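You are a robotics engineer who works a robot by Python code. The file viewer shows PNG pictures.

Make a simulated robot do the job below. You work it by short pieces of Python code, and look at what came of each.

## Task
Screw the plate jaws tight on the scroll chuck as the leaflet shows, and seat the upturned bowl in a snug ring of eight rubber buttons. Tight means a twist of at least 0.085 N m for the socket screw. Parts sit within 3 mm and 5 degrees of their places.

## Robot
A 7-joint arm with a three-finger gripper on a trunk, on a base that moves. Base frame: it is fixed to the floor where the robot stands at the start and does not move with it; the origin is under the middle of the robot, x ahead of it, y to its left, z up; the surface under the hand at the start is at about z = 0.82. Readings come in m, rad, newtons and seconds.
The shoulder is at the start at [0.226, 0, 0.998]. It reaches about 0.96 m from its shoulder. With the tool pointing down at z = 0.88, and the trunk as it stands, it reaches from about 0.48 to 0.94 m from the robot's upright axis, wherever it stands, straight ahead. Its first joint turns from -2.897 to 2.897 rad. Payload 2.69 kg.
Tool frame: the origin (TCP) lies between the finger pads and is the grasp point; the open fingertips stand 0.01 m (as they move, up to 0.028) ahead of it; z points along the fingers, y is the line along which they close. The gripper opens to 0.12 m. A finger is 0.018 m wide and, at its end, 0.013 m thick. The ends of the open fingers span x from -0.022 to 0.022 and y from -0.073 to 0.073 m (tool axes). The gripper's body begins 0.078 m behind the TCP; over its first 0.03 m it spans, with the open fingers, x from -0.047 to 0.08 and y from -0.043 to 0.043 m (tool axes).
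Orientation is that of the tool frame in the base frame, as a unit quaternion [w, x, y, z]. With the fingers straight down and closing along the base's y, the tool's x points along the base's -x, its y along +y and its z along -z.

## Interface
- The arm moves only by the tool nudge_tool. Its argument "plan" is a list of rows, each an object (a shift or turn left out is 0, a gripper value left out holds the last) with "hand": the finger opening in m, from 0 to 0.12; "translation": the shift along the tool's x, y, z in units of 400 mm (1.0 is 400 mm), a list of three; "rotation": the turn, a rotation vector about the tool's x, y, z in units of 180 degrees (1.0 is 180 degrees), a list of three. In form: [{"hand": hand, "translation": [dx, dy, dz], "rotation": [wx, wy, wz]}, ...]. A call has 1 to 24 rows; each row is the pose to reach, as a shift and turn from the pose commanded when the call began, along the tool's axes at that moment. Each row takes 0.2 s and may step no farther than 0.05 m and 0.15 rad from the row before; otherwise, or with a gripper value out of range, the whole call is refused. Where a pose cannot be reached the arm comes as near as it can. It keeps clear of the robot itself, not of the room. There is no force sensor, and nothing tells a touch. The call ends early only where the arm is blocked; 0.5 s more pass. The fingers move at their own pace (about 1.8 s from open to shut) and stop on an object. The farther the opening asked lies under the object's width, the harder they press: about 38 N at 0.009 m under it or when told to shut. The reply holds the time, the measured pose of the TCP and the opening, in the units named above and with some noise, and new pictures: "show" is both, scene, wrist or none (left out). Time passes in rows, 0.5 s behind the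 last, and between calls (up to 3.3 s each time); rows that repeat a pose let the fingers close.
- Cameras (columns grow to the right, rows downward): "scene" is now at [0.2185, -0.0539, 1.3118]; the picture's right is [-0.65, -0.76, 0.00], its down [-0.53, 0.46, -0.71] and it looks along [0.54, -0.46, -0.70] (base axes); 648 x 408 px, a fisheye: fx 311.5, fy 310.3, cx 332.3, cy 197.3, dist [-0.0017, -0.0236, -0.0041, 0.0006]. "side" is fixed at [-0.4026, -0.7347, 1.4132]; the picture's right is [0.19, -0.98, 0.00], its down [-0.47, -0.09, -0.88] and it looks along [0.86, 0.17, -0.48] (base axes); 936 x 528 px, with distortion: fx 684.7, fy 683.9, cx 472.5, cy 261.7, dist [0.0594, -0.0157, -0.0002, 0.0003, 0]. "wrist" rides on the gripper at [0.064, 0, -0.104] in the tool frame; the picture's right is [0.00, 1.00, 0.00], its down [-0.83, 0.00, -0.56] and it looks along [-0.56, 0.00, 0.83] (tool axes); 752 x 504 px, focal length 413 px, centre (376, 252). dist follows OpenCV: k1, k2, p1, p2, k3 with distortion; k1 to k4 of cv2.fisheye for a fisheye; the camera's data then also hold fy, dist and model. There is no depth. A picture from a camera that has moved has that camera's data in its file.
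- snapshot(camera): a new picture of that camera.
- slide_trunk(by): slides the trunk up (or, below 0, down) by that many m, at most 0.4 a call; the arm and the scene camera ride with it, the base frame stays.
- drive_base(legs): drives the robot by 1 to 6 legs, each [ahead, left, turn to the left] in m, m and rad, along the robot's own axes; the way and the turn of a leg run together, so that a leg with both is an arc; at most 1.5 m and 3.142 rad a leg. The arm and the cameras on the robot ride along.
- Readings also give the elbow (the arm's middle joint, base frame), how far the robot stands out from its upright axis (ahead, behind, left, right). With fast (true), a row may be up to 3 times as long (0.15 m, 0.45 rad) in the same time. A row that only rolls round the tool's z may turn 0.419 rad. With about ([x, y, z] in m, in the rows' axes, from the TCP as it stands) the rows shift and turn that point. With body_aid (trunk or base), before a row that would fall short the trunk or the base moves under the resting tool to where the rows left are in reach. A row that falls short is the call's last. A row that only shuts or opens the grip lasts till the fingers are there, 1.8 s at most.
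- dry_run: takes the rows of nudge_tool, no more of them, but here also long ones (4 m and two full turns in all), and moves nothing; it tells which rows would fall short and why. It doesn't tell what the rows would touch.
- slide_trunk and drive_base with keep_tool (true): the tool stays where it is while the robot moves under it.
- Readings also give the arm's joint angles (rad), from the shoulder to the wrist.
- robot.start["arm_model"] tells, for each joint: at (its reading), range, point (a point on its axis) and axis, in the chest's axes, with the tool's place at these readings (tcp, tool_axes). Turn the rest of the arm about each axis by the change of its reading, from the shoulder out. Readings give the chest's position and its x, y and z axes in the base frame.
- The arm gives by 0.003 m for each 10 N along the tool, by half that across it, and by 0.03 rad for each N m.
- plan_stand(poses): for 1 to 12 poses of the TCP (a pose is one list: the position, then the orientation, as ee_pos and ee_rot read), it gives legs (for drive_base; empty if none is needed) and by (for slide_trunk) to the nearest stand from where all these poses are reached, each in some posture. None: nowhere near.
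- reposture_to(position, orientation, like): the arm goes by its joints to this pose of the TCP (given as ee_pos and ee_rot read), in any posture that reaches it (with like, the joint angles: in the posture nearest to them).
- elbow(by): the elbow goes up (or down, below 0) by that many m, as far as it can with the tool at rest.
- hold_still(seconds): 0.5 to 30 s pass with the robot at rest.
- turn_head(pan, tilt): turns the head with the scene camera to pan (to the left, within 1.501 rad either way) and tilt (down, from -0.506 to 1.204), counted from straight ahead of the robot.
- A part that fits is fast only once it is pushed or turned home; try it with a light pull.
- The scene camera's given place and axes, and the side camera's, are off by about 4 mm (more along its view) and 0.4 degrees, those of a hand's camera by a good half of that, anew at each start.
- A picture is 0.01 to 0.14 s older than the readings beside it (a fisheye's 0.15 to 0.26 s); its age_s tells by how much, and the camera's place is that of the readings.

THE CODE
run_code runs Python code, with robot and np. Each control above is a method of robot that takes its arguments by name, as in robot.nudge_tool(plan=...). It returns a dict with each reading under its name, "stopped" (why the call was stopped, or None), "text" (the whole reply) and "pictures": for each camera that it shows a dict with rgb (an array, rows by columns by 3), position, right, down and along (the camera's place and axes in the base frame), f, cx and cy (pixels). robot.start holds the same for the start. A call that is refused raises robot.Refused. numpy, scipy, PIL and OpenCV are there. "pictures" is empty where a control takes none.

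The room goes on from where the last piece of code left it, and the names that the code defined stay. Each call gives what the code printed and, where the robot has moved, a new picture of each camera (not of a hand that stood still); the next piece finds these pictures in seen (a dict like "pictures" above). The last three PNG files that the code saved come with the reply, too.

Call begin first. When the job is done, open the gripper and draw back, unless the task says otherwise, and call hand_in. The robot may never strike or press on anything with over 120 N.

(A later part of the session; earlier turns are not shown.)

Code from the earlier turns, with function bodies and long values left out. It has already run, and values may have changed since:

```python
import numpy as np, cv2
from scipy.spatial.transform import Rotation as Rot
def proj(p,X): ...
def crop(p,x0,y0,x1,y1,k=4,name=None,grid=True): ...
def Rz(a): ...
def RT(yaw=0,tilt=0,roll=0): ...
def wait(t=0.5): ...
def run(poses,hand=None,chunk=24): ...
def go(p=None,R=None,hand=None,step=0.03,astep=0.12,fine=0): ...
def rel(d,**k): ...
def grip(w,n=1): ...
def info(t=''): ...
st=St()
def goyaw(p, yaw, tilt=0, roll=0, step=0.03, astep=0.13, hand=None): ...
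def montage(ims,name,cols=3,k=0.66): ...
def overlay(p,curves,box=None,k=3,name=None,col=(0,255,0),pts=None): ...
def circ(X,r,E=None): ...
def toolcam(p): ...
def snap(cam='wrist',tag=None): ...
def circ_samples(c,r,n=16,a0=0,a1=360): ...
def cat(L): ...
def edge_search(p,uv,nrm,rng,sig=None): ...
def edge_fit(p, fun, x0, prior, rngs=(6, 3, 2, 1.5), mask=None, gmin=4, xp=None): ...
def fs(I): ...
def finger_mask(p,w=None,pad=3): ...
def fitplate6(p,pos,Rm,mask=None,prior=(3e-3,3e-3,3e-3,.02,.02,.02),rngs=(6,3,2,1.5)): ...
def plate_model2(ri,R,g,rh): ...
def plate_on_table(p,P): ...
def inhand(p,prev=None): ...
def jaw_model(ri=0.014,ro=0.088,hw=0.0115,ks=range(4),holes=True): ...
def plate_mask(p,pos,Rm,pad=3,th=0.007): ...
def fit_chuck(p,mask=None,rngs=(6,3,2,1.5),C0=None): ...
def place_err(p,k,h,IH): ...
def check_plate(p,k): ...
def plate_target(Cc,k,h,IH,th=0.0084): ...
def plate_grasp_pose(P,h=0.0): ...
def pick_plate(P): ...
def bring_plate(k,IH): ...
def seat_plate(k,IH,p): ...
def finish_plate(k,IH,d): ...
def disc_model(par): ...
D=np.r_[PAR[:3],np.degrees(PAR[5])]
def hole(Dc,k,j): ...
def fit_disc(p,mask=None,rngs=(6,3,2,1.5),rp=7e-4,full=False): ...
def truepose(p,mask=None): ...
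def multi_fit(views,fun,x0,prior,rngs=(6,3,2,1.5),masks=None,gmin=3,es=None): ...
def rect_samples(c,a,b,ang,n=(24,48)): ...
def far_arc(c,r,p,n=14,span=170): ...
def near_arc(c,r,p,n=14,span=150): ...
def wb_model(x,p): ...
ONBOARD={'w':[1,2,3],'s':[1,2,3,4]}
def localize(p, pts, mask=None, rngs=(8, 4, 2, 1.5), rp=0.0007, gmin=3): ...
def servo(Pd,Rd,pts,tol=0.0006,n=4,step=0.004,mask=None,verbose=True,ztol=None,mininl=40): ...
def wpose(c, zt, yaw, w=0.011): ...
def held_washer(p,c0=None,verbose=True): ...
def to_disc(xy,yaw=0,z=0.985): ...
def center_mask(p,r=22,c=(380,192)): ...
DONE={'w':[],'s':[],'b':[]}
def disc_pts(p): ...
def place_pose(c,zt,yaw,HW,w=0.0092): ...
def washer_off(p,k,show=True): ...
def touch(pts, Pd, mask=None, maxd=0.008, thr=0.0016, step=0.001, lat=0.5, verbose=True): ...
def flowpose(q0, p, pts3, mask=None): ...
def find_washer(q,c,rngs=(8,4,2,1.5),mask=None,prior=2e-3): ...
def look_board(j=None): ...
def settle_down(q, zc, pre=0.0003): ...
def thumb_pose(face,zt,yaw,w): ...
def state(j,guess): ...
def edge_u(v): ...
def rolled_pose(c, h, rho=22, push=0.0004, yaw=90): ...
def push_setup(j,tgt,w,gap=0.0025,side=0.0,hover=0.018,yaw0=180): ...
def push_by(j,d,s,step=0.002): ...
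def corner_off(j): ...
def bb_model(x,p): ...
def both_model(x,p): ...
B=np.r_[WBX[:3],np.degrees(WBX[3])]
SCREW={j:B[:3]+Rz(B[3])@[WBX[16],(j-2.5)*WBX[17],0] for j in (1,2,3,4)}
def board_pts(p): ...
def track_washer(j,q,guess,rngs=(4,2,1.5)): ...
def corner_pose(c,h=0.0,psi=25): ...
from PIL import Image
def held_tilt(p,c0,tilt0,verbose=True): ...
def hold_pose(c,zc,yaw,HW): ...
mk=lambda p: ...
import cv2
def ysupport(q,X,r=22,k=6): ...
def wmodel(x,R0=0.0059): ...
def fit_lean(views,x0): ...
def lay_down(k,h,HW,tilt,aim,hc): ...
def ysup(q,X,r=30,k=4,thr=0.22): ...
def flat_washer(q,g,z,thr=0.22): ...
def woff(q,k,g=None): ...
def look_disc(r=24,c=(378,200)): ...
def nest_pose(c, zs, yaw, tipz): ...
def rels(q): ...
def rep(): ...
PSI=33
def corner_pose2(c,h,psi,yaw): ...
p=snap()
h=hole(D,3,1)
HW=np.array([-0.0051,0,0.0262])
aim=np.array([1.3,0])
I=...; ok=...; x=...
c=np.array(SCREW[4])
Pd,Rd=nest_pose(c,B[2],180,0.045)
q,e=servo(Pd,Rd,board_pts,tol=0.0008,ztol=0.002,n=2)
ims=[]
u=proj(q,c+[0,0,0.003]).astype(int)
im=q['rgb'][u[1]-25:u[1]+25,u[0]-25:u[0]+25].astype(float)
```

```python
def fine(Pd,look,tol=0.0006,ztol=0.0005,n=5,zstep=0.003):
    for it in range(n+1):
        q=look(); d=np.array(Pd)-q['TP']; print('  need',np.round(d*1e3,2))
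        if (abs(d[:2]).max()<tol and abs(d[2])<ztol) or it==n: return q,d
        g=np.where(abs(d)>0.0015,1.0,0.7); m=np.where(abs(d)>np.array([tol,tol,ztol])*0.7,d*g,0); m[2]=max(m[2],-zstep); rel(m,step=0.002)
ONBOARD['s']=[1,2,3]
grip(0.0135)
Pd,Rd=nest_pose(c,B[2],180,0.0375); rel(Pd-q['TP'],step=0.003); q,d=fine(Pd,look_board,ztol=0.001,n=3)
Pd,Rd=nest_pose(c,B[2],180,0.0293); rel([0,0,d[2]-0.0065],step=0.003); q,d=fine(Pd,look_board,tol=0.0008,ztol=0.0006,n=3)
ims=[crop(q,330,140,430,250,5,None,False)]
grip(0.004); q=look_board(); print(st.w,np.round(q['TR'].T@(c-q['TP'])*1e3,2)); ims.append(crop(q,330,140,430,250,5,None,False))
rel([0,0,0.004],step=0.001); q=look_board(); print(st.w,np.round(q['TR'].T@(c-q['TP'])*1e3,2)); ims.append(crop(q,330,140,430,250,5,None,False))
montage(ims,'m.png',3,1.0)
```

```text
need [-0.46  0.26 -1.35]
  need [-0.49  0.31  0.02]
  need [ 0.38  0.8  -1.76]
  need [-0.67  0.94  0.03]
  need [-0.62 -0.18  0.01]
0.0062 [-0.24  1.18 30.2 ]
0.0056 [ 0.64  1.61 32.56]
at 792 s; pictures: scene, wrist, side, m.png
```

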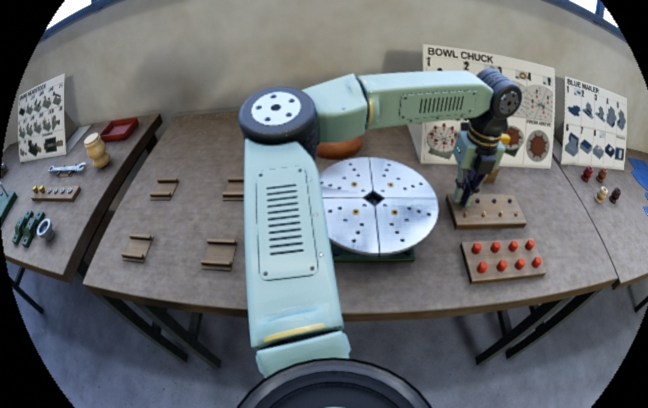

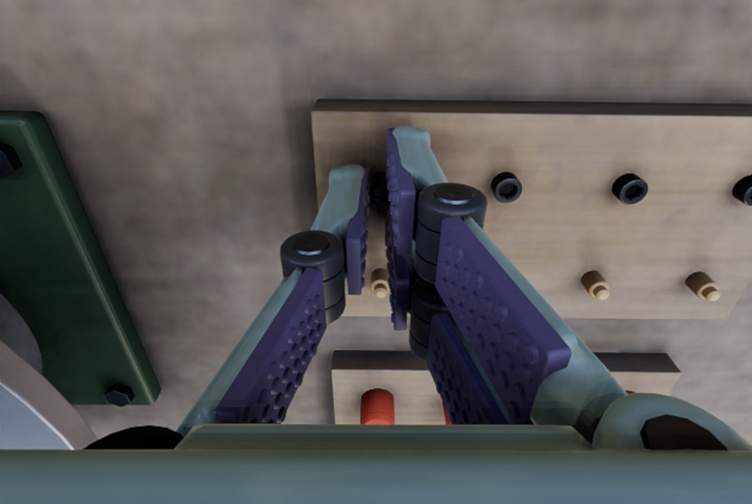

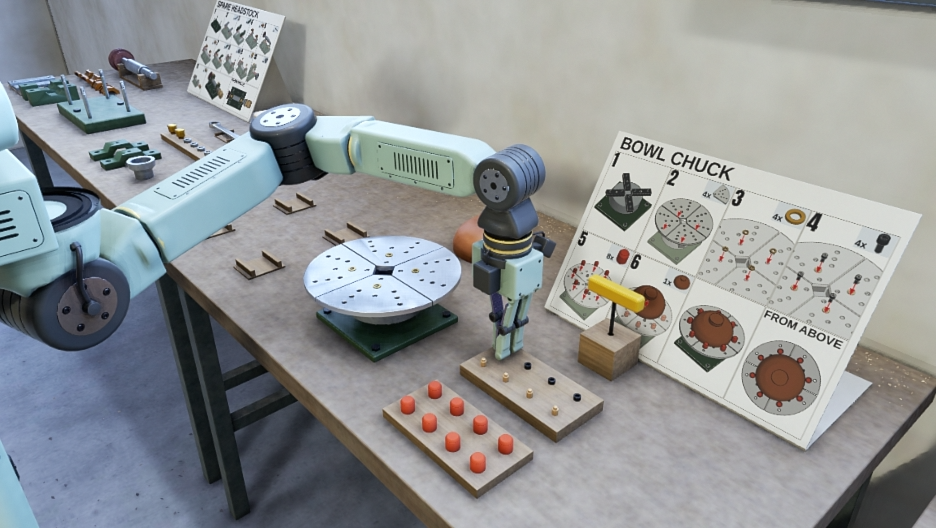

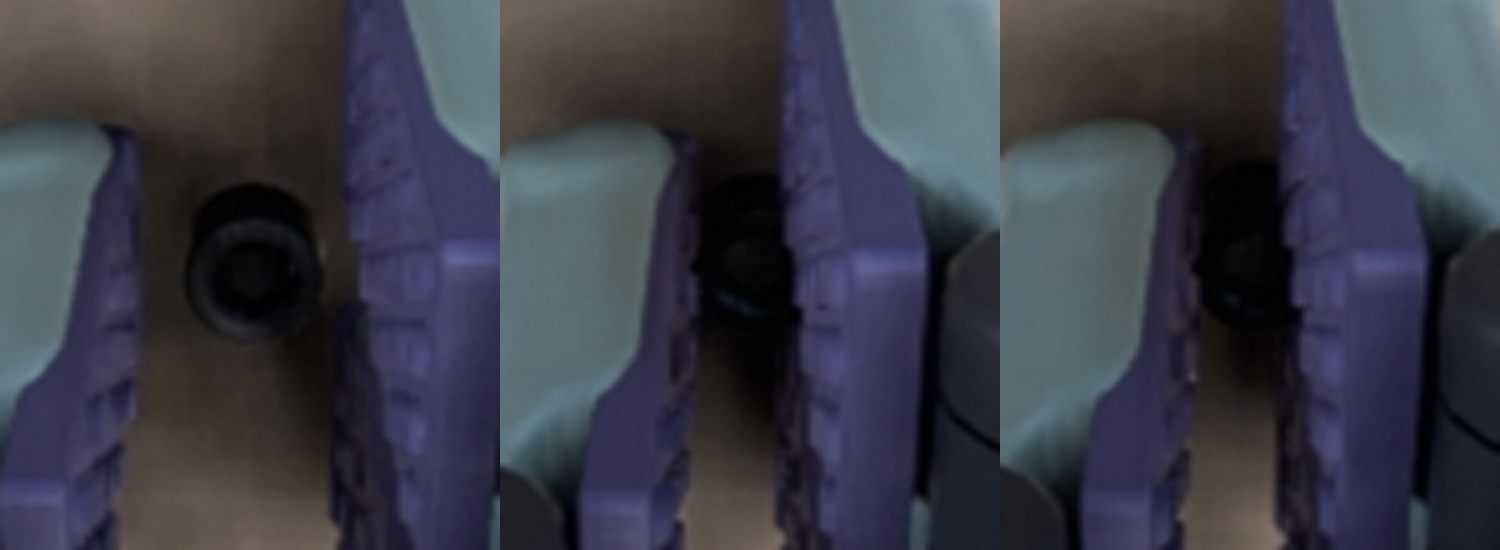

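```python
def bright(p,x0,y0,x1,y1,k=6,top=90):
    im=p['rgb'][y0:y1,x0:x1].astype(float); return Image.fromarray((np.clip(im/top,0,1)**0.75*255).astype(np.uint8)).resize(((x1-x0)*k,(y1-y0)*k),Image.BICUBIC)
ims=[bright(q,345,135,420,225)]
grip(0.0008); q=look_board(); print(st.w,np.round(q['TR'].T@(c-q['TP'])*1e3,2)); ims.append(bright(q,345,135,420,225))
rel([0,0,0.004],step=0.001); q=look_board(); print(st.w,np.round(q['TR'].T@(c-q['TP'])*1e3,2)); ims.append(bright(q,345,135,420,225))
print(type(crop(q,330,140,430,250,5,None,False)))
montage(ims,'m.png',3,1.0)
```

```text
0.0056 [ 0.66  1.59 32.51]
0.0056 [ 1.02  2.05 37.47]
<class 'numpy.ndarray'>
Traceback (most recent call last):
  File "code113", line 7, in <module>
    montage(ims,'m.png',3,1.0)
    ~~~~~~~^^^^^^^^^^^^^^^^^^^
  File "code11", line 7, in montage
    ims=[cv2.resize(i['rgb'] if isinstance(i,dict) else i,None,fx=k,fy=k,interpolation=cv2.INTER_AREA if k<1 else cv2.INTER_CUBIC) for i in ims]
         ~~~~~~~~~~^^^^^^^^^^^^^^^^^^^^^^^^^^^^^^^^^^^^^^^^^^^^^^^^^^^^^^^^^^^^^^^^^^^^^^^^^^^^^^^^^^^^^^^^^^^^^^^^^^^^^^^^^^^^^^^
cv2.error: OpenCV(4.12.0) :-1: error: (-5:Bad argument) in function 'resize'
> Overload resolution failed:
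>  - src is not a numpy array, neither a scalar
>  - Expected Ptr<cv::UMat> for argument 'src'
at 799 s; pictures: scene, wrist, side
```

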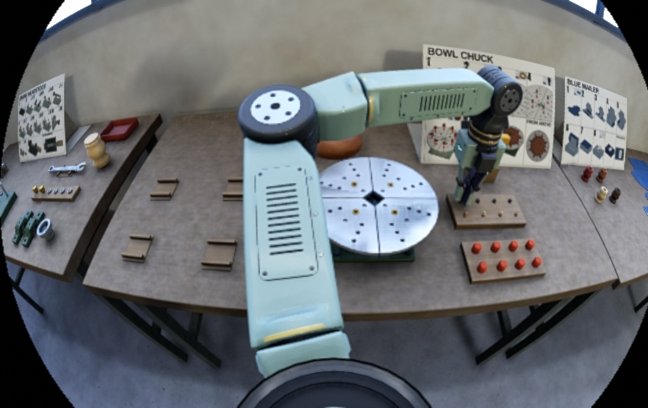

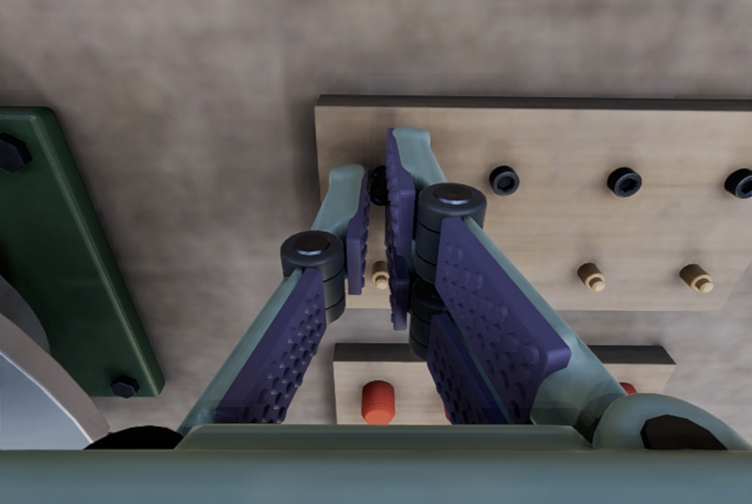

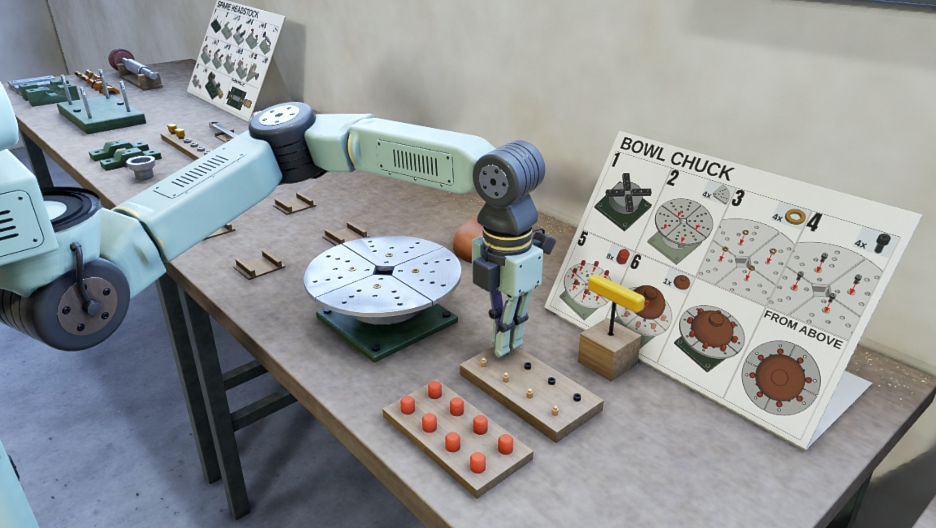

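```python
def bright(p,x0,y0,x1,y1,k=6,top=90):
    im=p['rgb'][y0:y1,x0:x1].astype(float); return cv2.resize((np.clip(im/top,0,1)**0.75*255).astype(np.uint8),None,fx=k,fy=k,interpolation=cv2.INTER_CUBIC)
ims=[np.array(i) for i in ims[1:]]
rel([0.0005,-0.0005,0.012],step=0.002); rel([0,0,0.02],step=0.005); q=look_board(); print(st.w); ims.append(bright(q,345,135,420,225,top=140))
montage(ims,'m.png',3,1.0)
s=snap('side'); u=proj(s,q['TP']+q['TR']@[0,0,0.035]).astype(int); crop(s,u[0]-30,u[1]-30,u[0]+30,u[1]+30,10,'s.png')
```

```text
0.0056
at 803 s; pictures: scene, wrist, side, m.png, s.png
```

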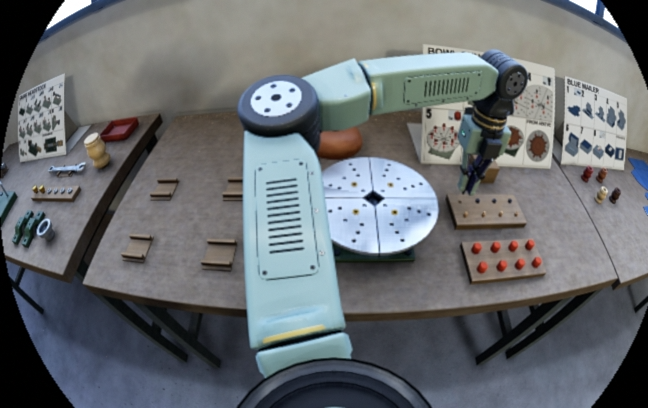

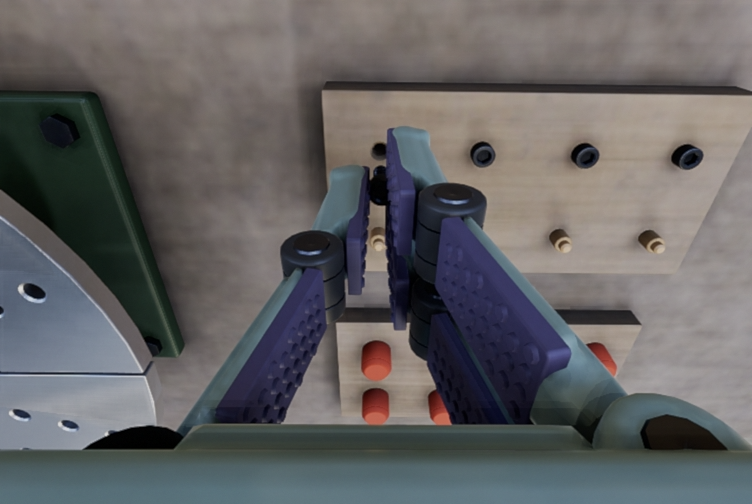

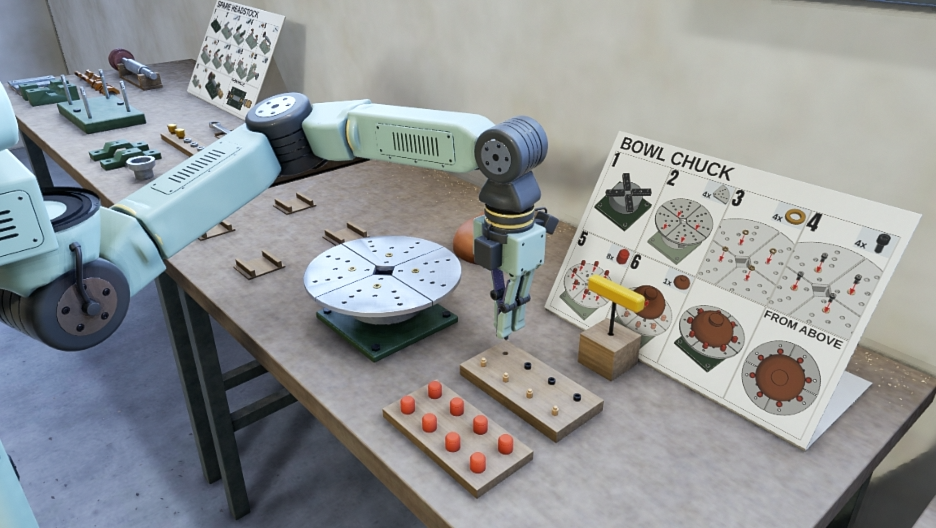

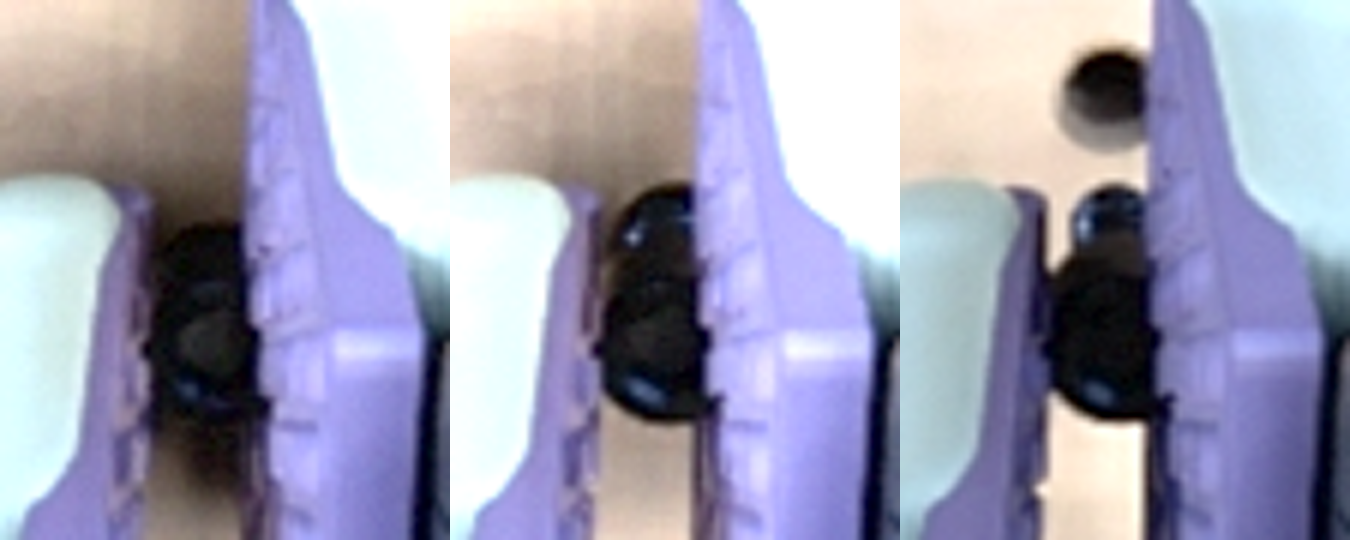

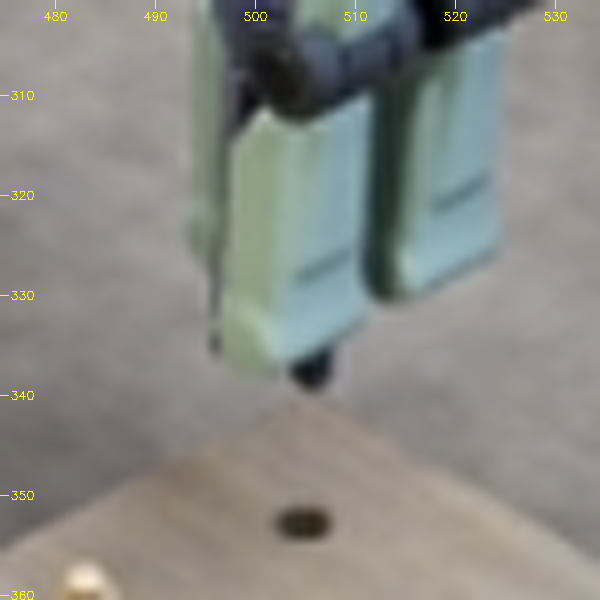

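```python
tc=toolcam(q)
print('TP above board',(q['TP'][2]-B[2])*1e3)
uh=proj(s,c); print('hole in side',uh)
for zt in [0.040,0.042,0.044,0.046]:
    X=q['TP']+q['TR']@[0,0.002,zt]; print(zt,proj(s,X)-uh+[504.3,352.4], proj(tc,[0.0025,0.002,zt]),proj(tc,[0.003,0.002,zt-0.0006]))
for zt in [0.0236,0.0242]: print('head far edge',proj(tc,[-0.0046,0.002,zt]),'near bottom edge',proj(tc,[0.005,0.002,zt+0.006]))
g=q['rgb'].astype(float).mean(2)
np.set_printoptions(linewidth=220); print(np.arange(366,390)); 
for y in range(160,210,1): print(y,g[y,366:390].astype(int))
```

```text
TP above board 68.24503076490574
hole in side [505.3114 351.6784]
0.04 [505.5547 336.0103] [382.7418 169.0232] [382.7886 168.3852]
0.042 [505.5181 337.193 ] [382.661  166.9563] [382.7069 166.3147]
0.044 [505.4816 338.3734] [382.5819 164.933 ] [382.6269 164.2882]
0.046 [505.4452 339.5514] [382.5044 162.9519] [382.5486 162.3041]
head far edge [383.1215 206.4137] near bottom edge [383.3142 173.8959]
head far edge [383.0941 205.6189] near bottom edge [383.2861 173.2111]
[366 367 368 369 370 371 372 373 374 375 376 377 378 379 380 381 382 383 384 385 386 387 388 389]
160 [116 116 116 114 113 112 111 111 109 108 101  93  88  85  86  90  92 100 112 113  83  70  67  73]
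161 [115 115 115 114 112 113 112 112 111 111 111 110 110 110 111 109 107 109 117 114  82  68  66  73]
162 [115 115 114 114 113 115 112 113 112 113 113 114 115 114 114 113 110 113 116 115  85  70  66  72]
163 [115 115 115 114 114 113 114 113 114 114 114 114 114 116 116 115 113 114 119 117  83  69  64  54]
164 [117 116 115 113 113 113 115 113 112 114 117 118 117 117 117 116 114 118 123 120  82  68  65  57]
165 [116 116 115 114 112 113 112 112 115 116 119 115  92  75  66  67  79 103 122 125  81  63  66  65]
166 [ 70  87 104 114 113 111 114 114 117 113  93  65  39  22  17  18  31  50  73 101  72  54  58  61]
167 [ 38  48  65  95 113 113 114 116 113  84  50  17   1   3   7   9  10   8  27  55  52  48  54  62]
168 [ 39  38  39  68 114 115 114 115  93  53  31  13   6   8   9   9  14  18  19  32  44  49  58  68]
169 [ 40  37  33  56 109 114 115 107  68  42  38  22  14  12   9   8  15  17  13  24  45  58  65  69]
170 [ 38  32  19  55 107 115 112  77  41  43  32  14   6   6   5   7   9   8   8  22  48  58  65  67]
171 [ 36  28  10  54 106 115 112  60  33  57  33   6   4   3   4   5   8  13  16  28  48  56  62  66]
172 [ 38  26   9  52 106 116 113  59  48  81  47   9   3   4   4   4   6   8   9  26  47  56  62  67]
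173 [ 39  26  10  53 106 117 112  60  40  63  36  10   6   6   7   9  11  12  11  27  46  55  62  71]
174 [ 38  26  10  53 106 116 111  61  32  43  29  15  10  11  12  13  14  15  14  24  41  54  62  69]
175 [ 40  24   9  53 107 116 113  61  19  22  18  11  11  12  11  12  12  14  15  21  39  54  64  69]
176 [ 39  22   8  53 108 119 109  58  15  12  10   9   9  10  10  10  10  12  14  20  40  59  64  65]
177 [ 39  20   8  56 112 112  79  34  11   9   8   8   8   8   9  10  11  12  14  19  36  53  55  61]
178 [ 38  19   8  57 107  83  39   8   3   3   4   4   4   5   8  10  10  10  12  16  20  32  48  57]
179 [36 20  7 41 78 44 10  2  3  2  3  3  4  5  7  8  9 11 12 14 15 24 49 53]
180 [33 20  7 13 32 16  4  4  3  2  3  4  3  3  4  5  6  8 10 12 14 23 45 52]
181 [34 20  7  4  8  6  4  5  3  3  3  3  1  3  3  1  2  3  4  4 11 29 47 56]
182 [33 18  9  7  7  5  4  3  2  2  1  3  4  4  5  2  2  1  2  2 13 36 52 62]
183 [30 14 11  8  6  5  3  1  2  1  4  4  4  4  4  2  3  2  3  2 15 38 56 66]
184 [28 12 11  9  6  3  1  0  1  1  3  3  3  2  4  3  2  2  2  3 16 43 58 67]
185 [29 10 10 13  7  3  1  1  1  3  2  2  3  2  3  2  2  3  3  3 15 43 57 64]
186 [25  9 10 15  5  1  0  0  0  2  1  2  0  1  1  2  3  2  2  2 15 43 56 60]
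187 [24  8 10 15  5  1  2  1  1  1  2  0  1  1  3  2  3  1  3  3 15 42 56 60]
188 [24 10 10 14  4  1  2  1  2  1  1  0  1  3  3  1  2  2  2  3 14 40 55 57]
189 [24  9  9 12  4  1  1  2  2  2  2  1  1  1  3  3  3  3  3  2  5 22 38 51]
190 [23 14 15 11  4  0  1  2  4  3  3  3  3  3  3  3  2  3  1  2  4  5 22 47]
191 [29 26 24 10  3  1  1  3  3  3  2  3  2  3  3  4  4  2  3  2  3  2 19 46]
192 [31 28 15  3  1  1  2  5  4  3  2  2  3  2  3  2  2  1  2  2  2  3 26 52]
193 [32 30 14  3  2  2  3  4  3  3  2  2  2  3  2  2  4  1  4  3  2 12 39 58]
194 [37 34 20  8  2  0  2  3  4  2  2  1  4  3  2  2  2  2  3  3  3 17 45 58]
195 [38 36 30 21  6  2  2  4  2  1  3  1  3  4  3  3  3  3  2  1  2 19 46 59]
196 [37 38 35 25  6  2  3  5  3  2  1  2  1  2  2  3  3  2  2  1  2 17 46 60]
197 [36 38 34 24  8  2  3  4  5  2  2  2  1  2  2  1  2  2  0  0  2 19 46 59]
198 [35 39 36 26  7  2  4  5  8  5  8  8  5  2  2  2  0  1  1  1  1 18 47 59]
199 [34 36 35 25 14  2  1  1  6 10 19 24 18 10  3  1  2  1  1  1  3 18 46 57]
200 [33 34 35 37 53 31  3  1  4  7 20 27 28 24 10  3  1  1  3  3  3 15 37 34]
201 [35 32 33 55 91 68 27  1  0  2 11 20 26 24 12  4  3  4  3  3  3  5 12  9]
202 [ 38  34  31  54 100  99  73  33   5   0   1   5  11  13   7   5   3   3   3   3   2   2   3  12]
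203 [ 40  34  25  52 104 123 118  84  45  17   1   0   0   1   2   1   3   2   1   1   2   2   2   8]
204 [ 36  31  21  53 106 123 126 118  96  73  51  23   4   0   1   1   1   2   2   0   2   7   5   9]
205 [ 32  27  19  54 109 123 124 126 126 125 111  83  72  68  64  56  58  66  69  39  11  13  10  16]
206 [ 34  26  20  57 113 125 124 125 126 133 134 135 140 138 132 124 126 136 140  85  27  11   8  24]
207 [ 29  24  25  63 119 127 124 123 123 128 132 136 141 143 144 142 142 148 146  86  26  12   9  25]
208 [ 28  28  27  63 119 127 123 123 121 124 127 130 134 136 139 138 138 142 142  84  25  14  10  27]
209 [ 28  37  34  64 120 127 123 122 122 123 125 130 133 136 138 136 136 141 140  82  21  14  12  28]
at 803 s; pictures: none, as the robot has not moved
```

```python
TIP=np.array([-0.0001,0.00085,0.0442]); h=hole(D,0,1)
rel([0,0,0.075],step=0.015)
Pd,Rd=hold_pose(h,D[2]+0.025,262,TIP); goyaw(Pd,262,0,0,step=0.025)
Pd,Rd=hold_pose(h,D[2]+0.006,262,TIP); go(Pd,Rd,step=0.006)
q,d=servo(Pd,Rd,disc_pts,tol=0.0006,ztol=0.001,mask=mk,n=3); info()
Image.fromarray(bright(q,345,135,420,225,k=8,top=200)).save('w.png')
overlay(q,[circ(h+[0,0,0.0016],0.0033),circ(h+[0,0,0.0016],0.006),circ(q['TP']+q['TR']@TIP,0.0026)],(340,130,420,220),8,'o.png')
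```

```text
servo need [-0.28 -0.34 -0.1 ] [-0.08  0.11  0.26] inl 333 / 475 e [ 0.2 -0.9  1.3]
 p [ 0.657  -0.0366  0.9587] err(mm) [ 1.64 -0.53  0.99] yaw -98.32 z [ 0.0017 -0.001  -1.    ] rerr [-0.06 -0.1  -0.32] w 0.0056 q [-0.951  1.962  1.318  1.908  1.119  1.663 -2.445]
at 809 s; pictures: scene, wrist, side, w.png, o.png
```

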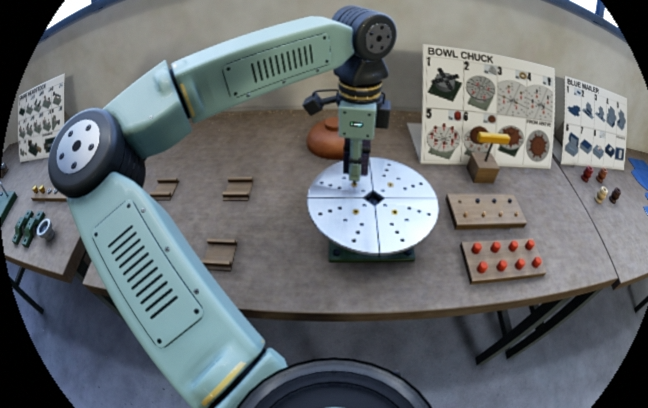

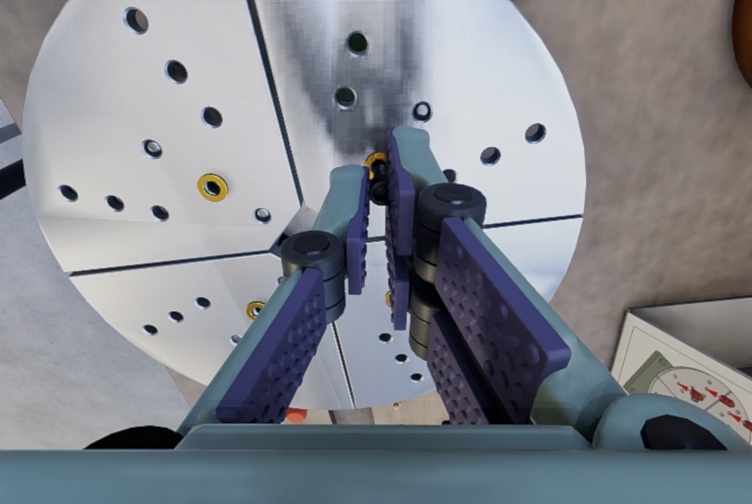

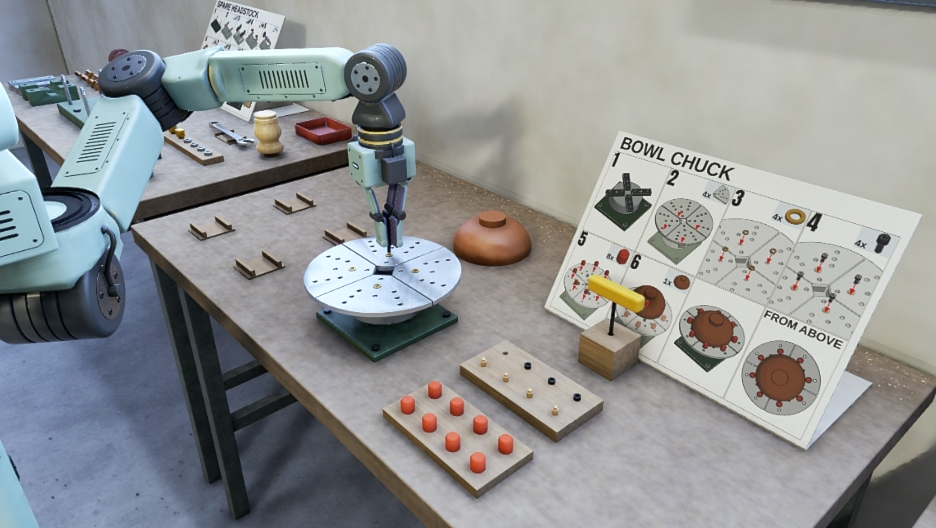

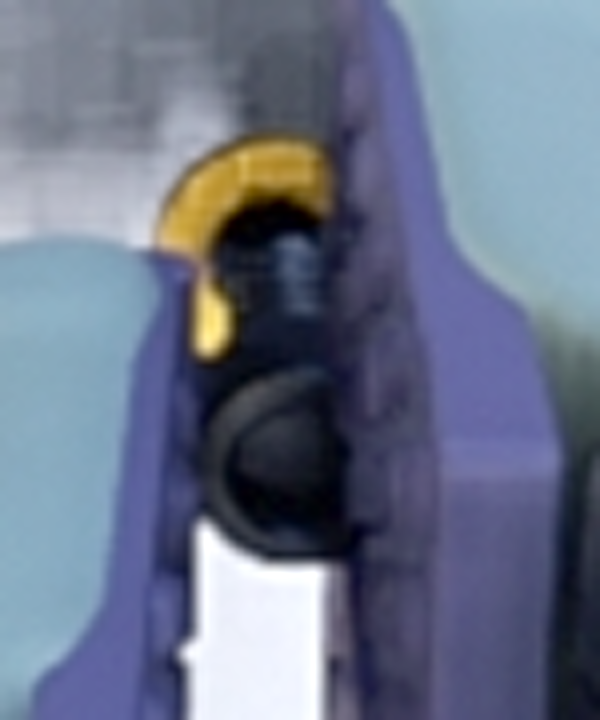

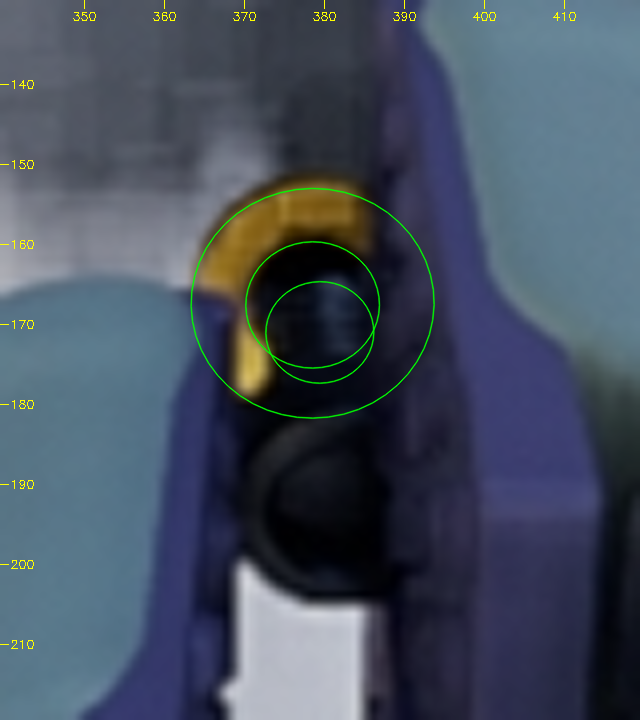

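```python
def insert(h,TIP,yaw,depth,step=0.0015,thr=0.0017,lat=0.5):
    q=look_disc(); z0=q['TP'][2]; c0=st.cp[2]; zs=[]
    while True:
        tip=q['TP']+q['TR']@TIP; e=tip-h; lag=(c0-st.cp[2])-(z0-q['TP'][2]); zs.append(e[2])
        print('  tip',np.round(e*1e3,2),'lag %.2f'%(lag*1e3),'w',st.w)
        if lag>thr and len(zs)>1 and zs[-2]-zs[-1]<0.0006: return q,'stop'
        if e[2]<-depth: return q,'depth'
        d=np.r_[np.where(abs(e[:2])>0.0005,-e[:2]*lat,0),-step]; rel(d,step=0.001); q=look_disc()
q,why=insert(h,TIP,262,0.0125); print(why)
Image.fromarray(bright(q,345,135,420,225,k=8,top=200)).save('w.png')
```

```text
tip [0.37 0.39 6.12] lag 0.00 w 0.0056
  tip [-0.6   0.34  5.15] lag 0.53 w 0.0056
  tip [-0.6   0.29  3.06] lag -0.06 w 0.0056
  tip [0.89 0.33 1.64] lag 0.02 w 0.0056
  tip [0.89 0.42 0.5 ] lag 0.38 w 0.0056
  tip [-0.2   0.35 -1.25] lag 0.13 w 0.0056
  tip [-0.23  0.31 -3.35] lag -0.47 w 0.0056
  tip [-0.21  0.3  -3.32] lag 1.06 w 0.0056
  tip [-0.28  0.56 -5.89] lag -0.01 w 0.0056
  tip [-0.22  0.72 -7.75] lag -0.37 w 0.0056
  tip [-0.23  0.73 -7.78] lag 1.11 w 0.0056
  tip [-0.26  0.86 -7.73] lag 2.65 w 0.0056
stop
at 822 s; pictures: scene, wrist, side, w.png
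```

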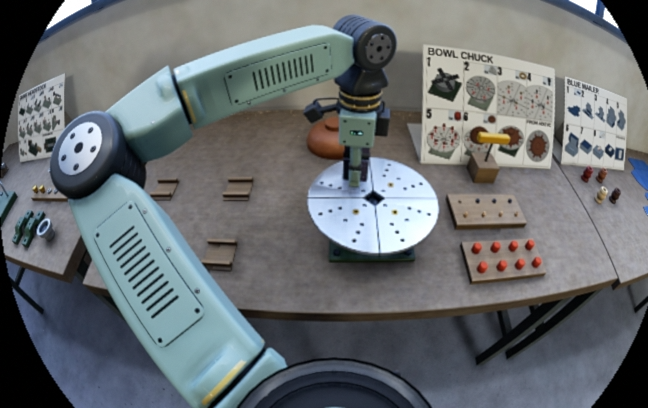

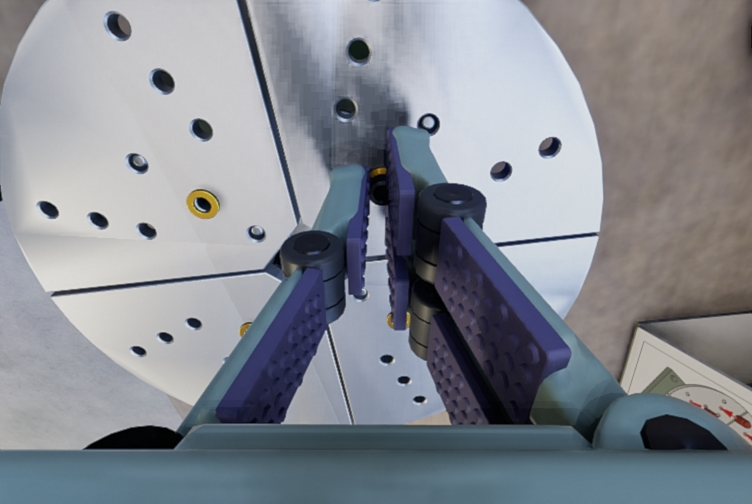

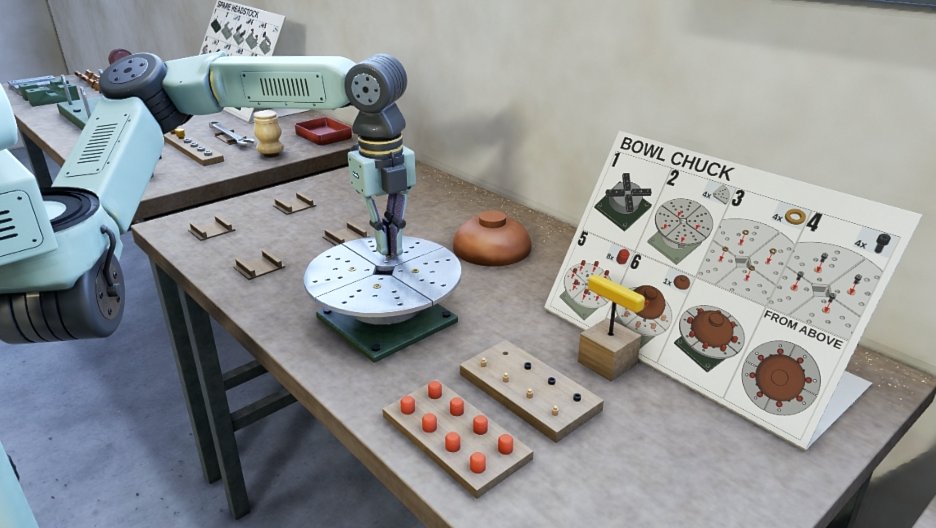

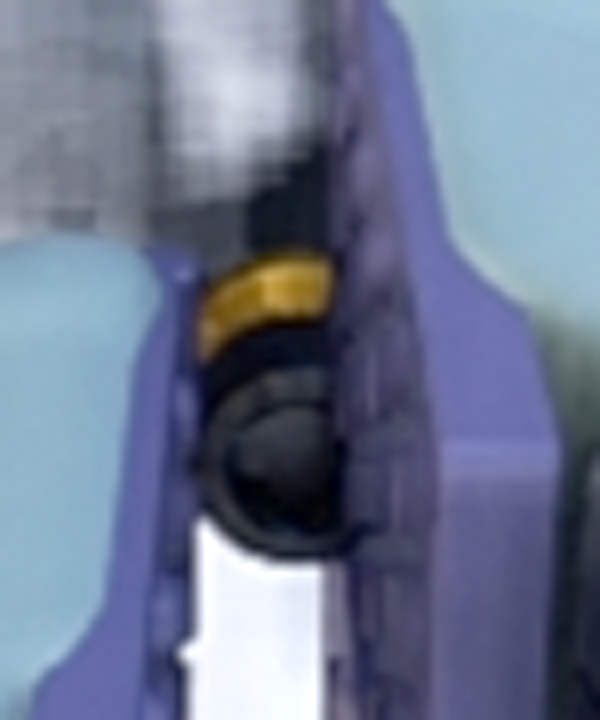

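```python
import dis
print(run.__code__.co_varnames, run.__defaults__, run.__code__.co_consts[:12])
AX=np.array([0.0,0.0013,0.027])
def turn(dyaw,dz=0.0,AX=AX,dxy=(0,0),astep=8.0):
    y0=st.ytr[0]; a0=st.cp+st.cR@AX; R0=st.cR.copy(); n=int(np.ceil(abs(dyaw)/astep)); poses=[]
    for i in range(1,n+1):
        R=Rz(dyaw*i/n)@R0; poses.append((a0+np.array([dxy[0],dxy[1],dz])*i/n-R@AX,R))
    r=run(poses); st.ytr=(y0+dyaw,)+tuple(st.ytr[1:]); return r
def srep(h):
    q=look_disc(); e=q['TP']+q['TR']@AX-h; ce=st.cp+st.cR@AX-h; dr=np.degrees(Rot.from_matrix(q['TR']@st.cR.T).as_rotvec())
    print('yaw %.0f'%st.ytr[0],'head',np.round(e*1e3,2),'cmd',np.round(ce*1e3,2),'rot',np.round(dr,2),'w',st.w,'q7 %.2f'%st.q[6]); return q,e
q,e=srep(h); ims=[bright(q,350,150,410,215,k=6,top=120)]
rel([0,0,0.0006])
for i in range(3):
    turn(-60,0); q,e=srep(h); ims.append(bright(q,350,150,410,215,k=6,top=120))
montage(ims,'m.png',4,1.0)
```

```text
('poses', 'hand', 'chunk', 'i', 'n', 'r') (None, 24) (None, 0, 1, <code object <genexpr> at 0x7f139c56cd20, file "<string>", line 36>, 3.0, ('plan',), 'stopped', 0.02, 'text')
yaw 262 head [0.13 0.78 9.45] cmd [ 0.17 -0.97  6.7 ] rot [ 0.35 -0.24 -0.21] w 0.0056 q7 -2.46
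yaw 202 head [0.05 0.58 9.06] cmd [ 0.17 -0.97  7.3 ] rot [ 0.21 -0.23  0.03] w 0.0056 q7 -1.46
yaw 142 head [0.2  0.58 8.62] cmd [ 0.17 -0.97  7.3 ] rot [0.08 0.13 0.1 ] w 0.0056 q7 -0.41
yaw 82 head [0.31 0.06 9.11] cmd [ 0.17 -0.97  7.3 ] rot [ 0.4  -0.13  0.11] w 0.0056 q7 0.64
at 830 s; pictures: scene, wrist, side, m.png
```

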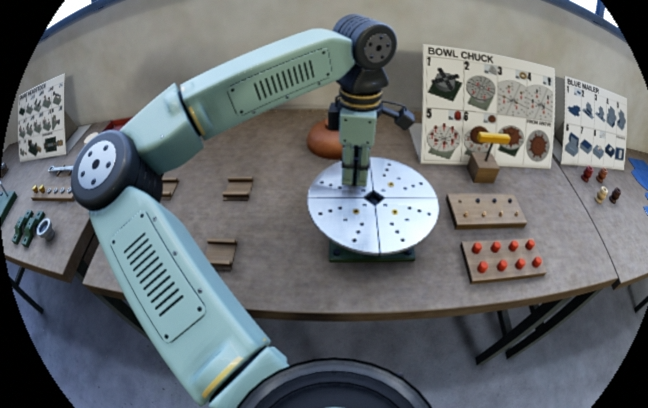

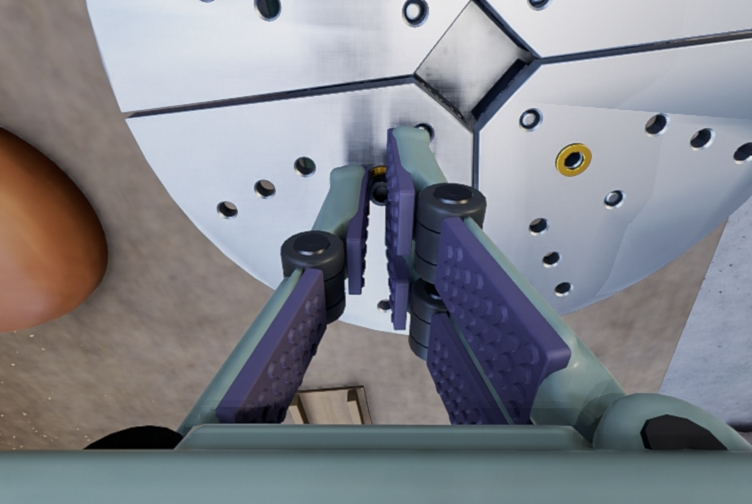

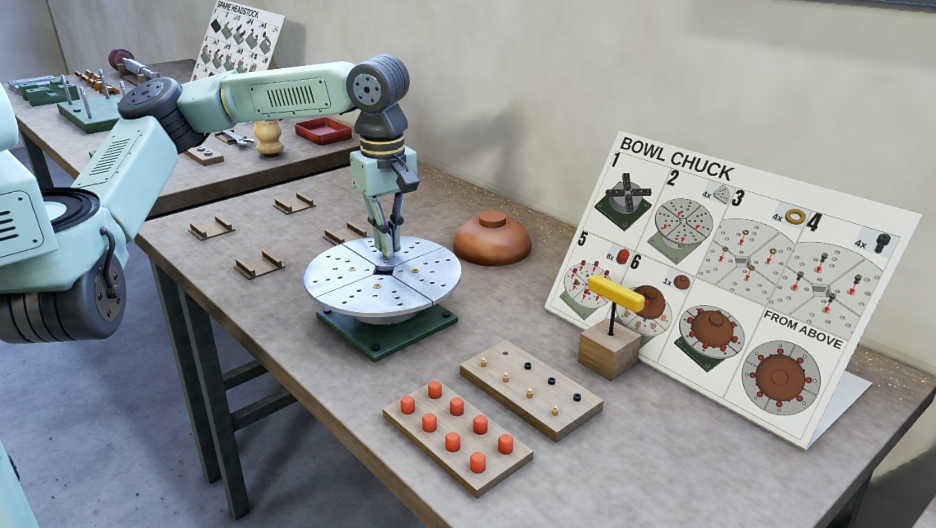

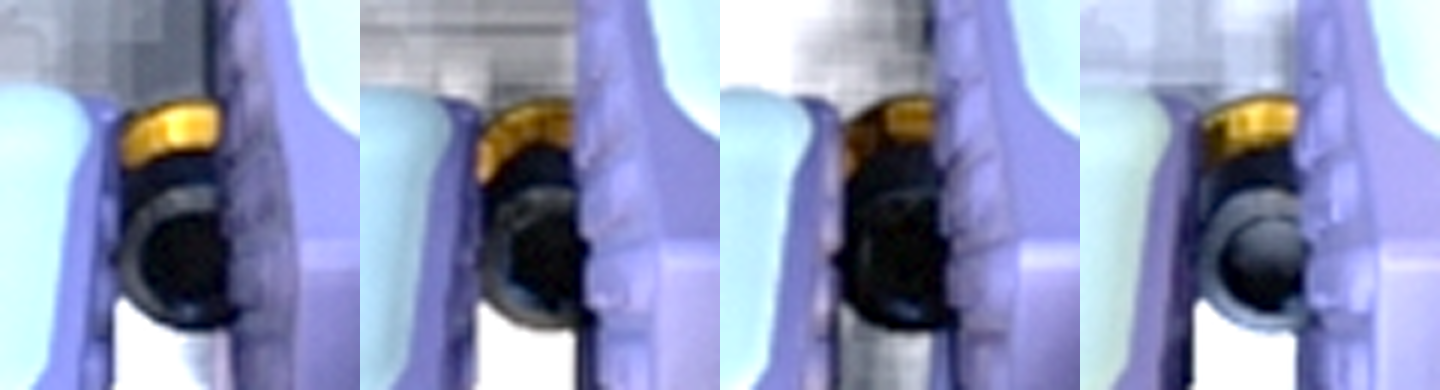

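```python
ims=[]
for i in range(2):
    turn(-66,-0.0003); q,e=srep(h); ims.append(bright(q,350,150,410,215,k=6,top=120))
for i in range(4):
    rel([0,0,0.001]); q,e=srep(h)
ims.append(bright(q,350,150,410,215,k=6,top=120))
montage(ims,'m.png',4,1.0)
```

```text
yaw 16 head [-0.02  0.17  8.98] cmd [ 0.17 -0.97  7.  ] rot [ 0.34  0.15 -0.06] w 0.0056 q7 1.78
yaw -50 head [-0.08  0.24  8.27] cmd [ 0.17 -0.97  6.7 ] rot [0.35 0.02 0.  ] w 0.0056 q7 2.92
yaw -50 head [-0.09  0.26  8.3 ] cmd [ 0.17 -0.97  7.7 ] rot [ 0.33  0.04 -0.01] w 0.0056 q7 2.92
yaw -50 head [-0.09  0.26  8.34] cmd [ 0.17 -0.97  8.7 ] rot [ 0.31  0.1  -0.02] w 0.0056 q7 2.92
yaw -50 head [-0.03  0.17  8.27] cmd [ 0.17 -0.97  9.7 ] rot [ 0.32  0.1  -0.04] w 0.0056 q7 2.92
yaw -50 head [-0.15  0.32  8.32] cmd [ 0.17 -0.97 10.7 ] rot [0.28 0.17 0.05] w 0.0056 q7 2.92
at 839 s; pictures: scene, wrist, side, m.png
```

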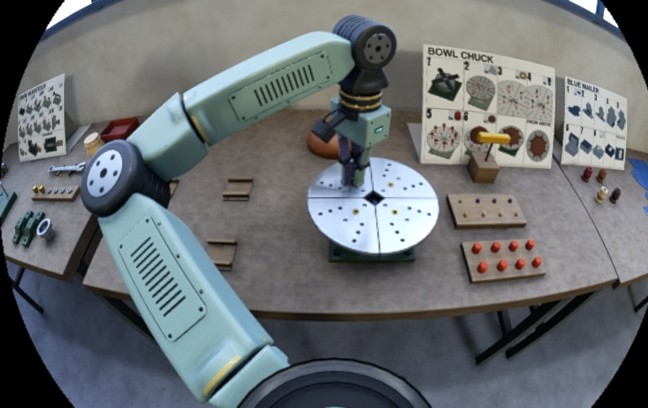

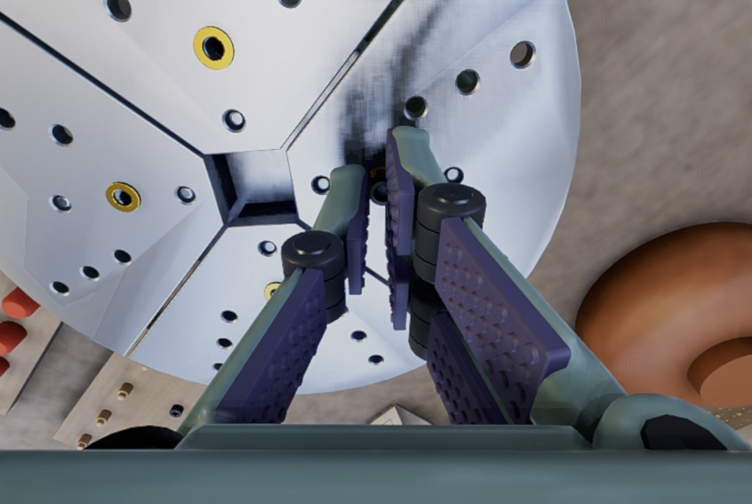

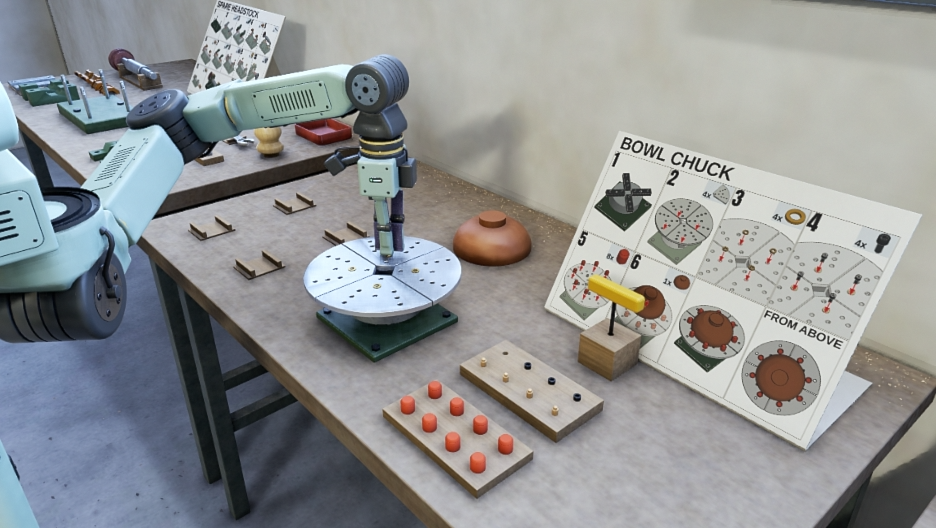

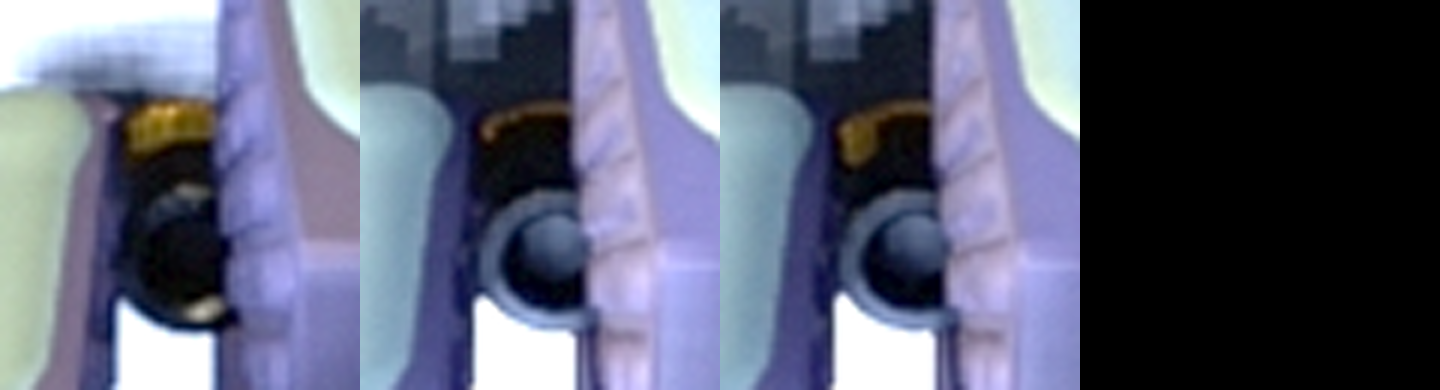

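```python
def head_h(q,h,g):
    # height of the screw head's top over the plate, from its rim
    X,T_=cat([far_arc(q,np.array([0,0,0.]) ,0.0048,16) ]) if False else circ_samples([0,0,0],0.00485,40)
    v=q['position']-h; v[2]=0; v/=np.linalg.norm(v); keep=X@v<0.0012; X,T_=X[keep],T_[keep]
    x,I=edge_fit(q,lambda x:(q,h+x+X,T_),[0,0,g],[1e-4,1e-4,2e-3],rngs=(4,2,1.5),mask=finger_mask(q,pad=0)); return x,I
def back(h,zt,yaw=262,w=0.0145):
    grip(w); turn(yaw-st.ytr[0],0,astep=8.4)
    Pd=np.r_[h[:2],D[2]+zt]-RT(yaw)@[AX[0],AX[1],0]
    return fine(Pd,look_disc,tol=0.0007,ztol=0.0007,n=3)
def stroke(h,ang,pitch=0.001,ask=0.0008,parts=2):
    grip(ask); q,e0=srep(h)
    for i in range(parts): turn(-ang/parts,-pitch*ang/360/parts); q,e=srep(h)
    print('sank %.2f over %.0f deg'%((e0[2]-e[2])*1e3,ang)); return q
rel([0,0,-0.0024])
q,d=back(h,0.0330); x,I=head_h(q,h,0.0113); print('head top',np.round(x*1e3,2),fs(I)); ims=[bright(q,350,150,410,225,k=6,top=160)]
q=stroke(h,310); ims.append(bright(q,350,150,410,225,k=6,top=160))
q,d=back(h,0.0328); x,I=head_h(q,h,0.0103); print('head top',np.round(x*1e3,2),fs(I)); ims.append(bright(q,350,150,410,225,k=6,top=160))
montage(ims,'m.png',3,1.0)
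```

```text
need [-0.21  0.51 -2.21]
  need [-0.28  0.57 -0.12]
head top [ 0.16 -0.01  9.07] n 23/23 inl 23 med 0.13 sd [0.06 0.1  0.24]
yaw 262 head [ 1.01 -1.34  5.86] cmd [ 0.17 -0.62  6.09] rot [ 0.02 -0.11 -0.1 ] w 0.0089 q7 -2.45
yaw 107 head [0.49 0.33 5.31] cmd [ 0.17 -0.62  5.66] rot [ 0.39  0.02 -0.26] w 0.0056 q7 0.21
yaw -48 head [-0.18  0.22  4.2 ] cmd [ 0.17 -0.62  5.22] rot [ 0.43 -0.02 -0.08] w 0.0056 q7 2.89
sank 1.66 over 310 deg
  need [-0.91  0.85  0.59]
  need [0.03 0.75 0.56]
  need [0.01 0.72 0.57]
  need [ 0.1  -0.17 -0.44]
head top [ 0.15 -0.01  9.18] n 22/23 inl 22 med 0.24 sd [0.06 0.1  0.24]
at 873 s; pictures: scene, wrist, side, m.png
```

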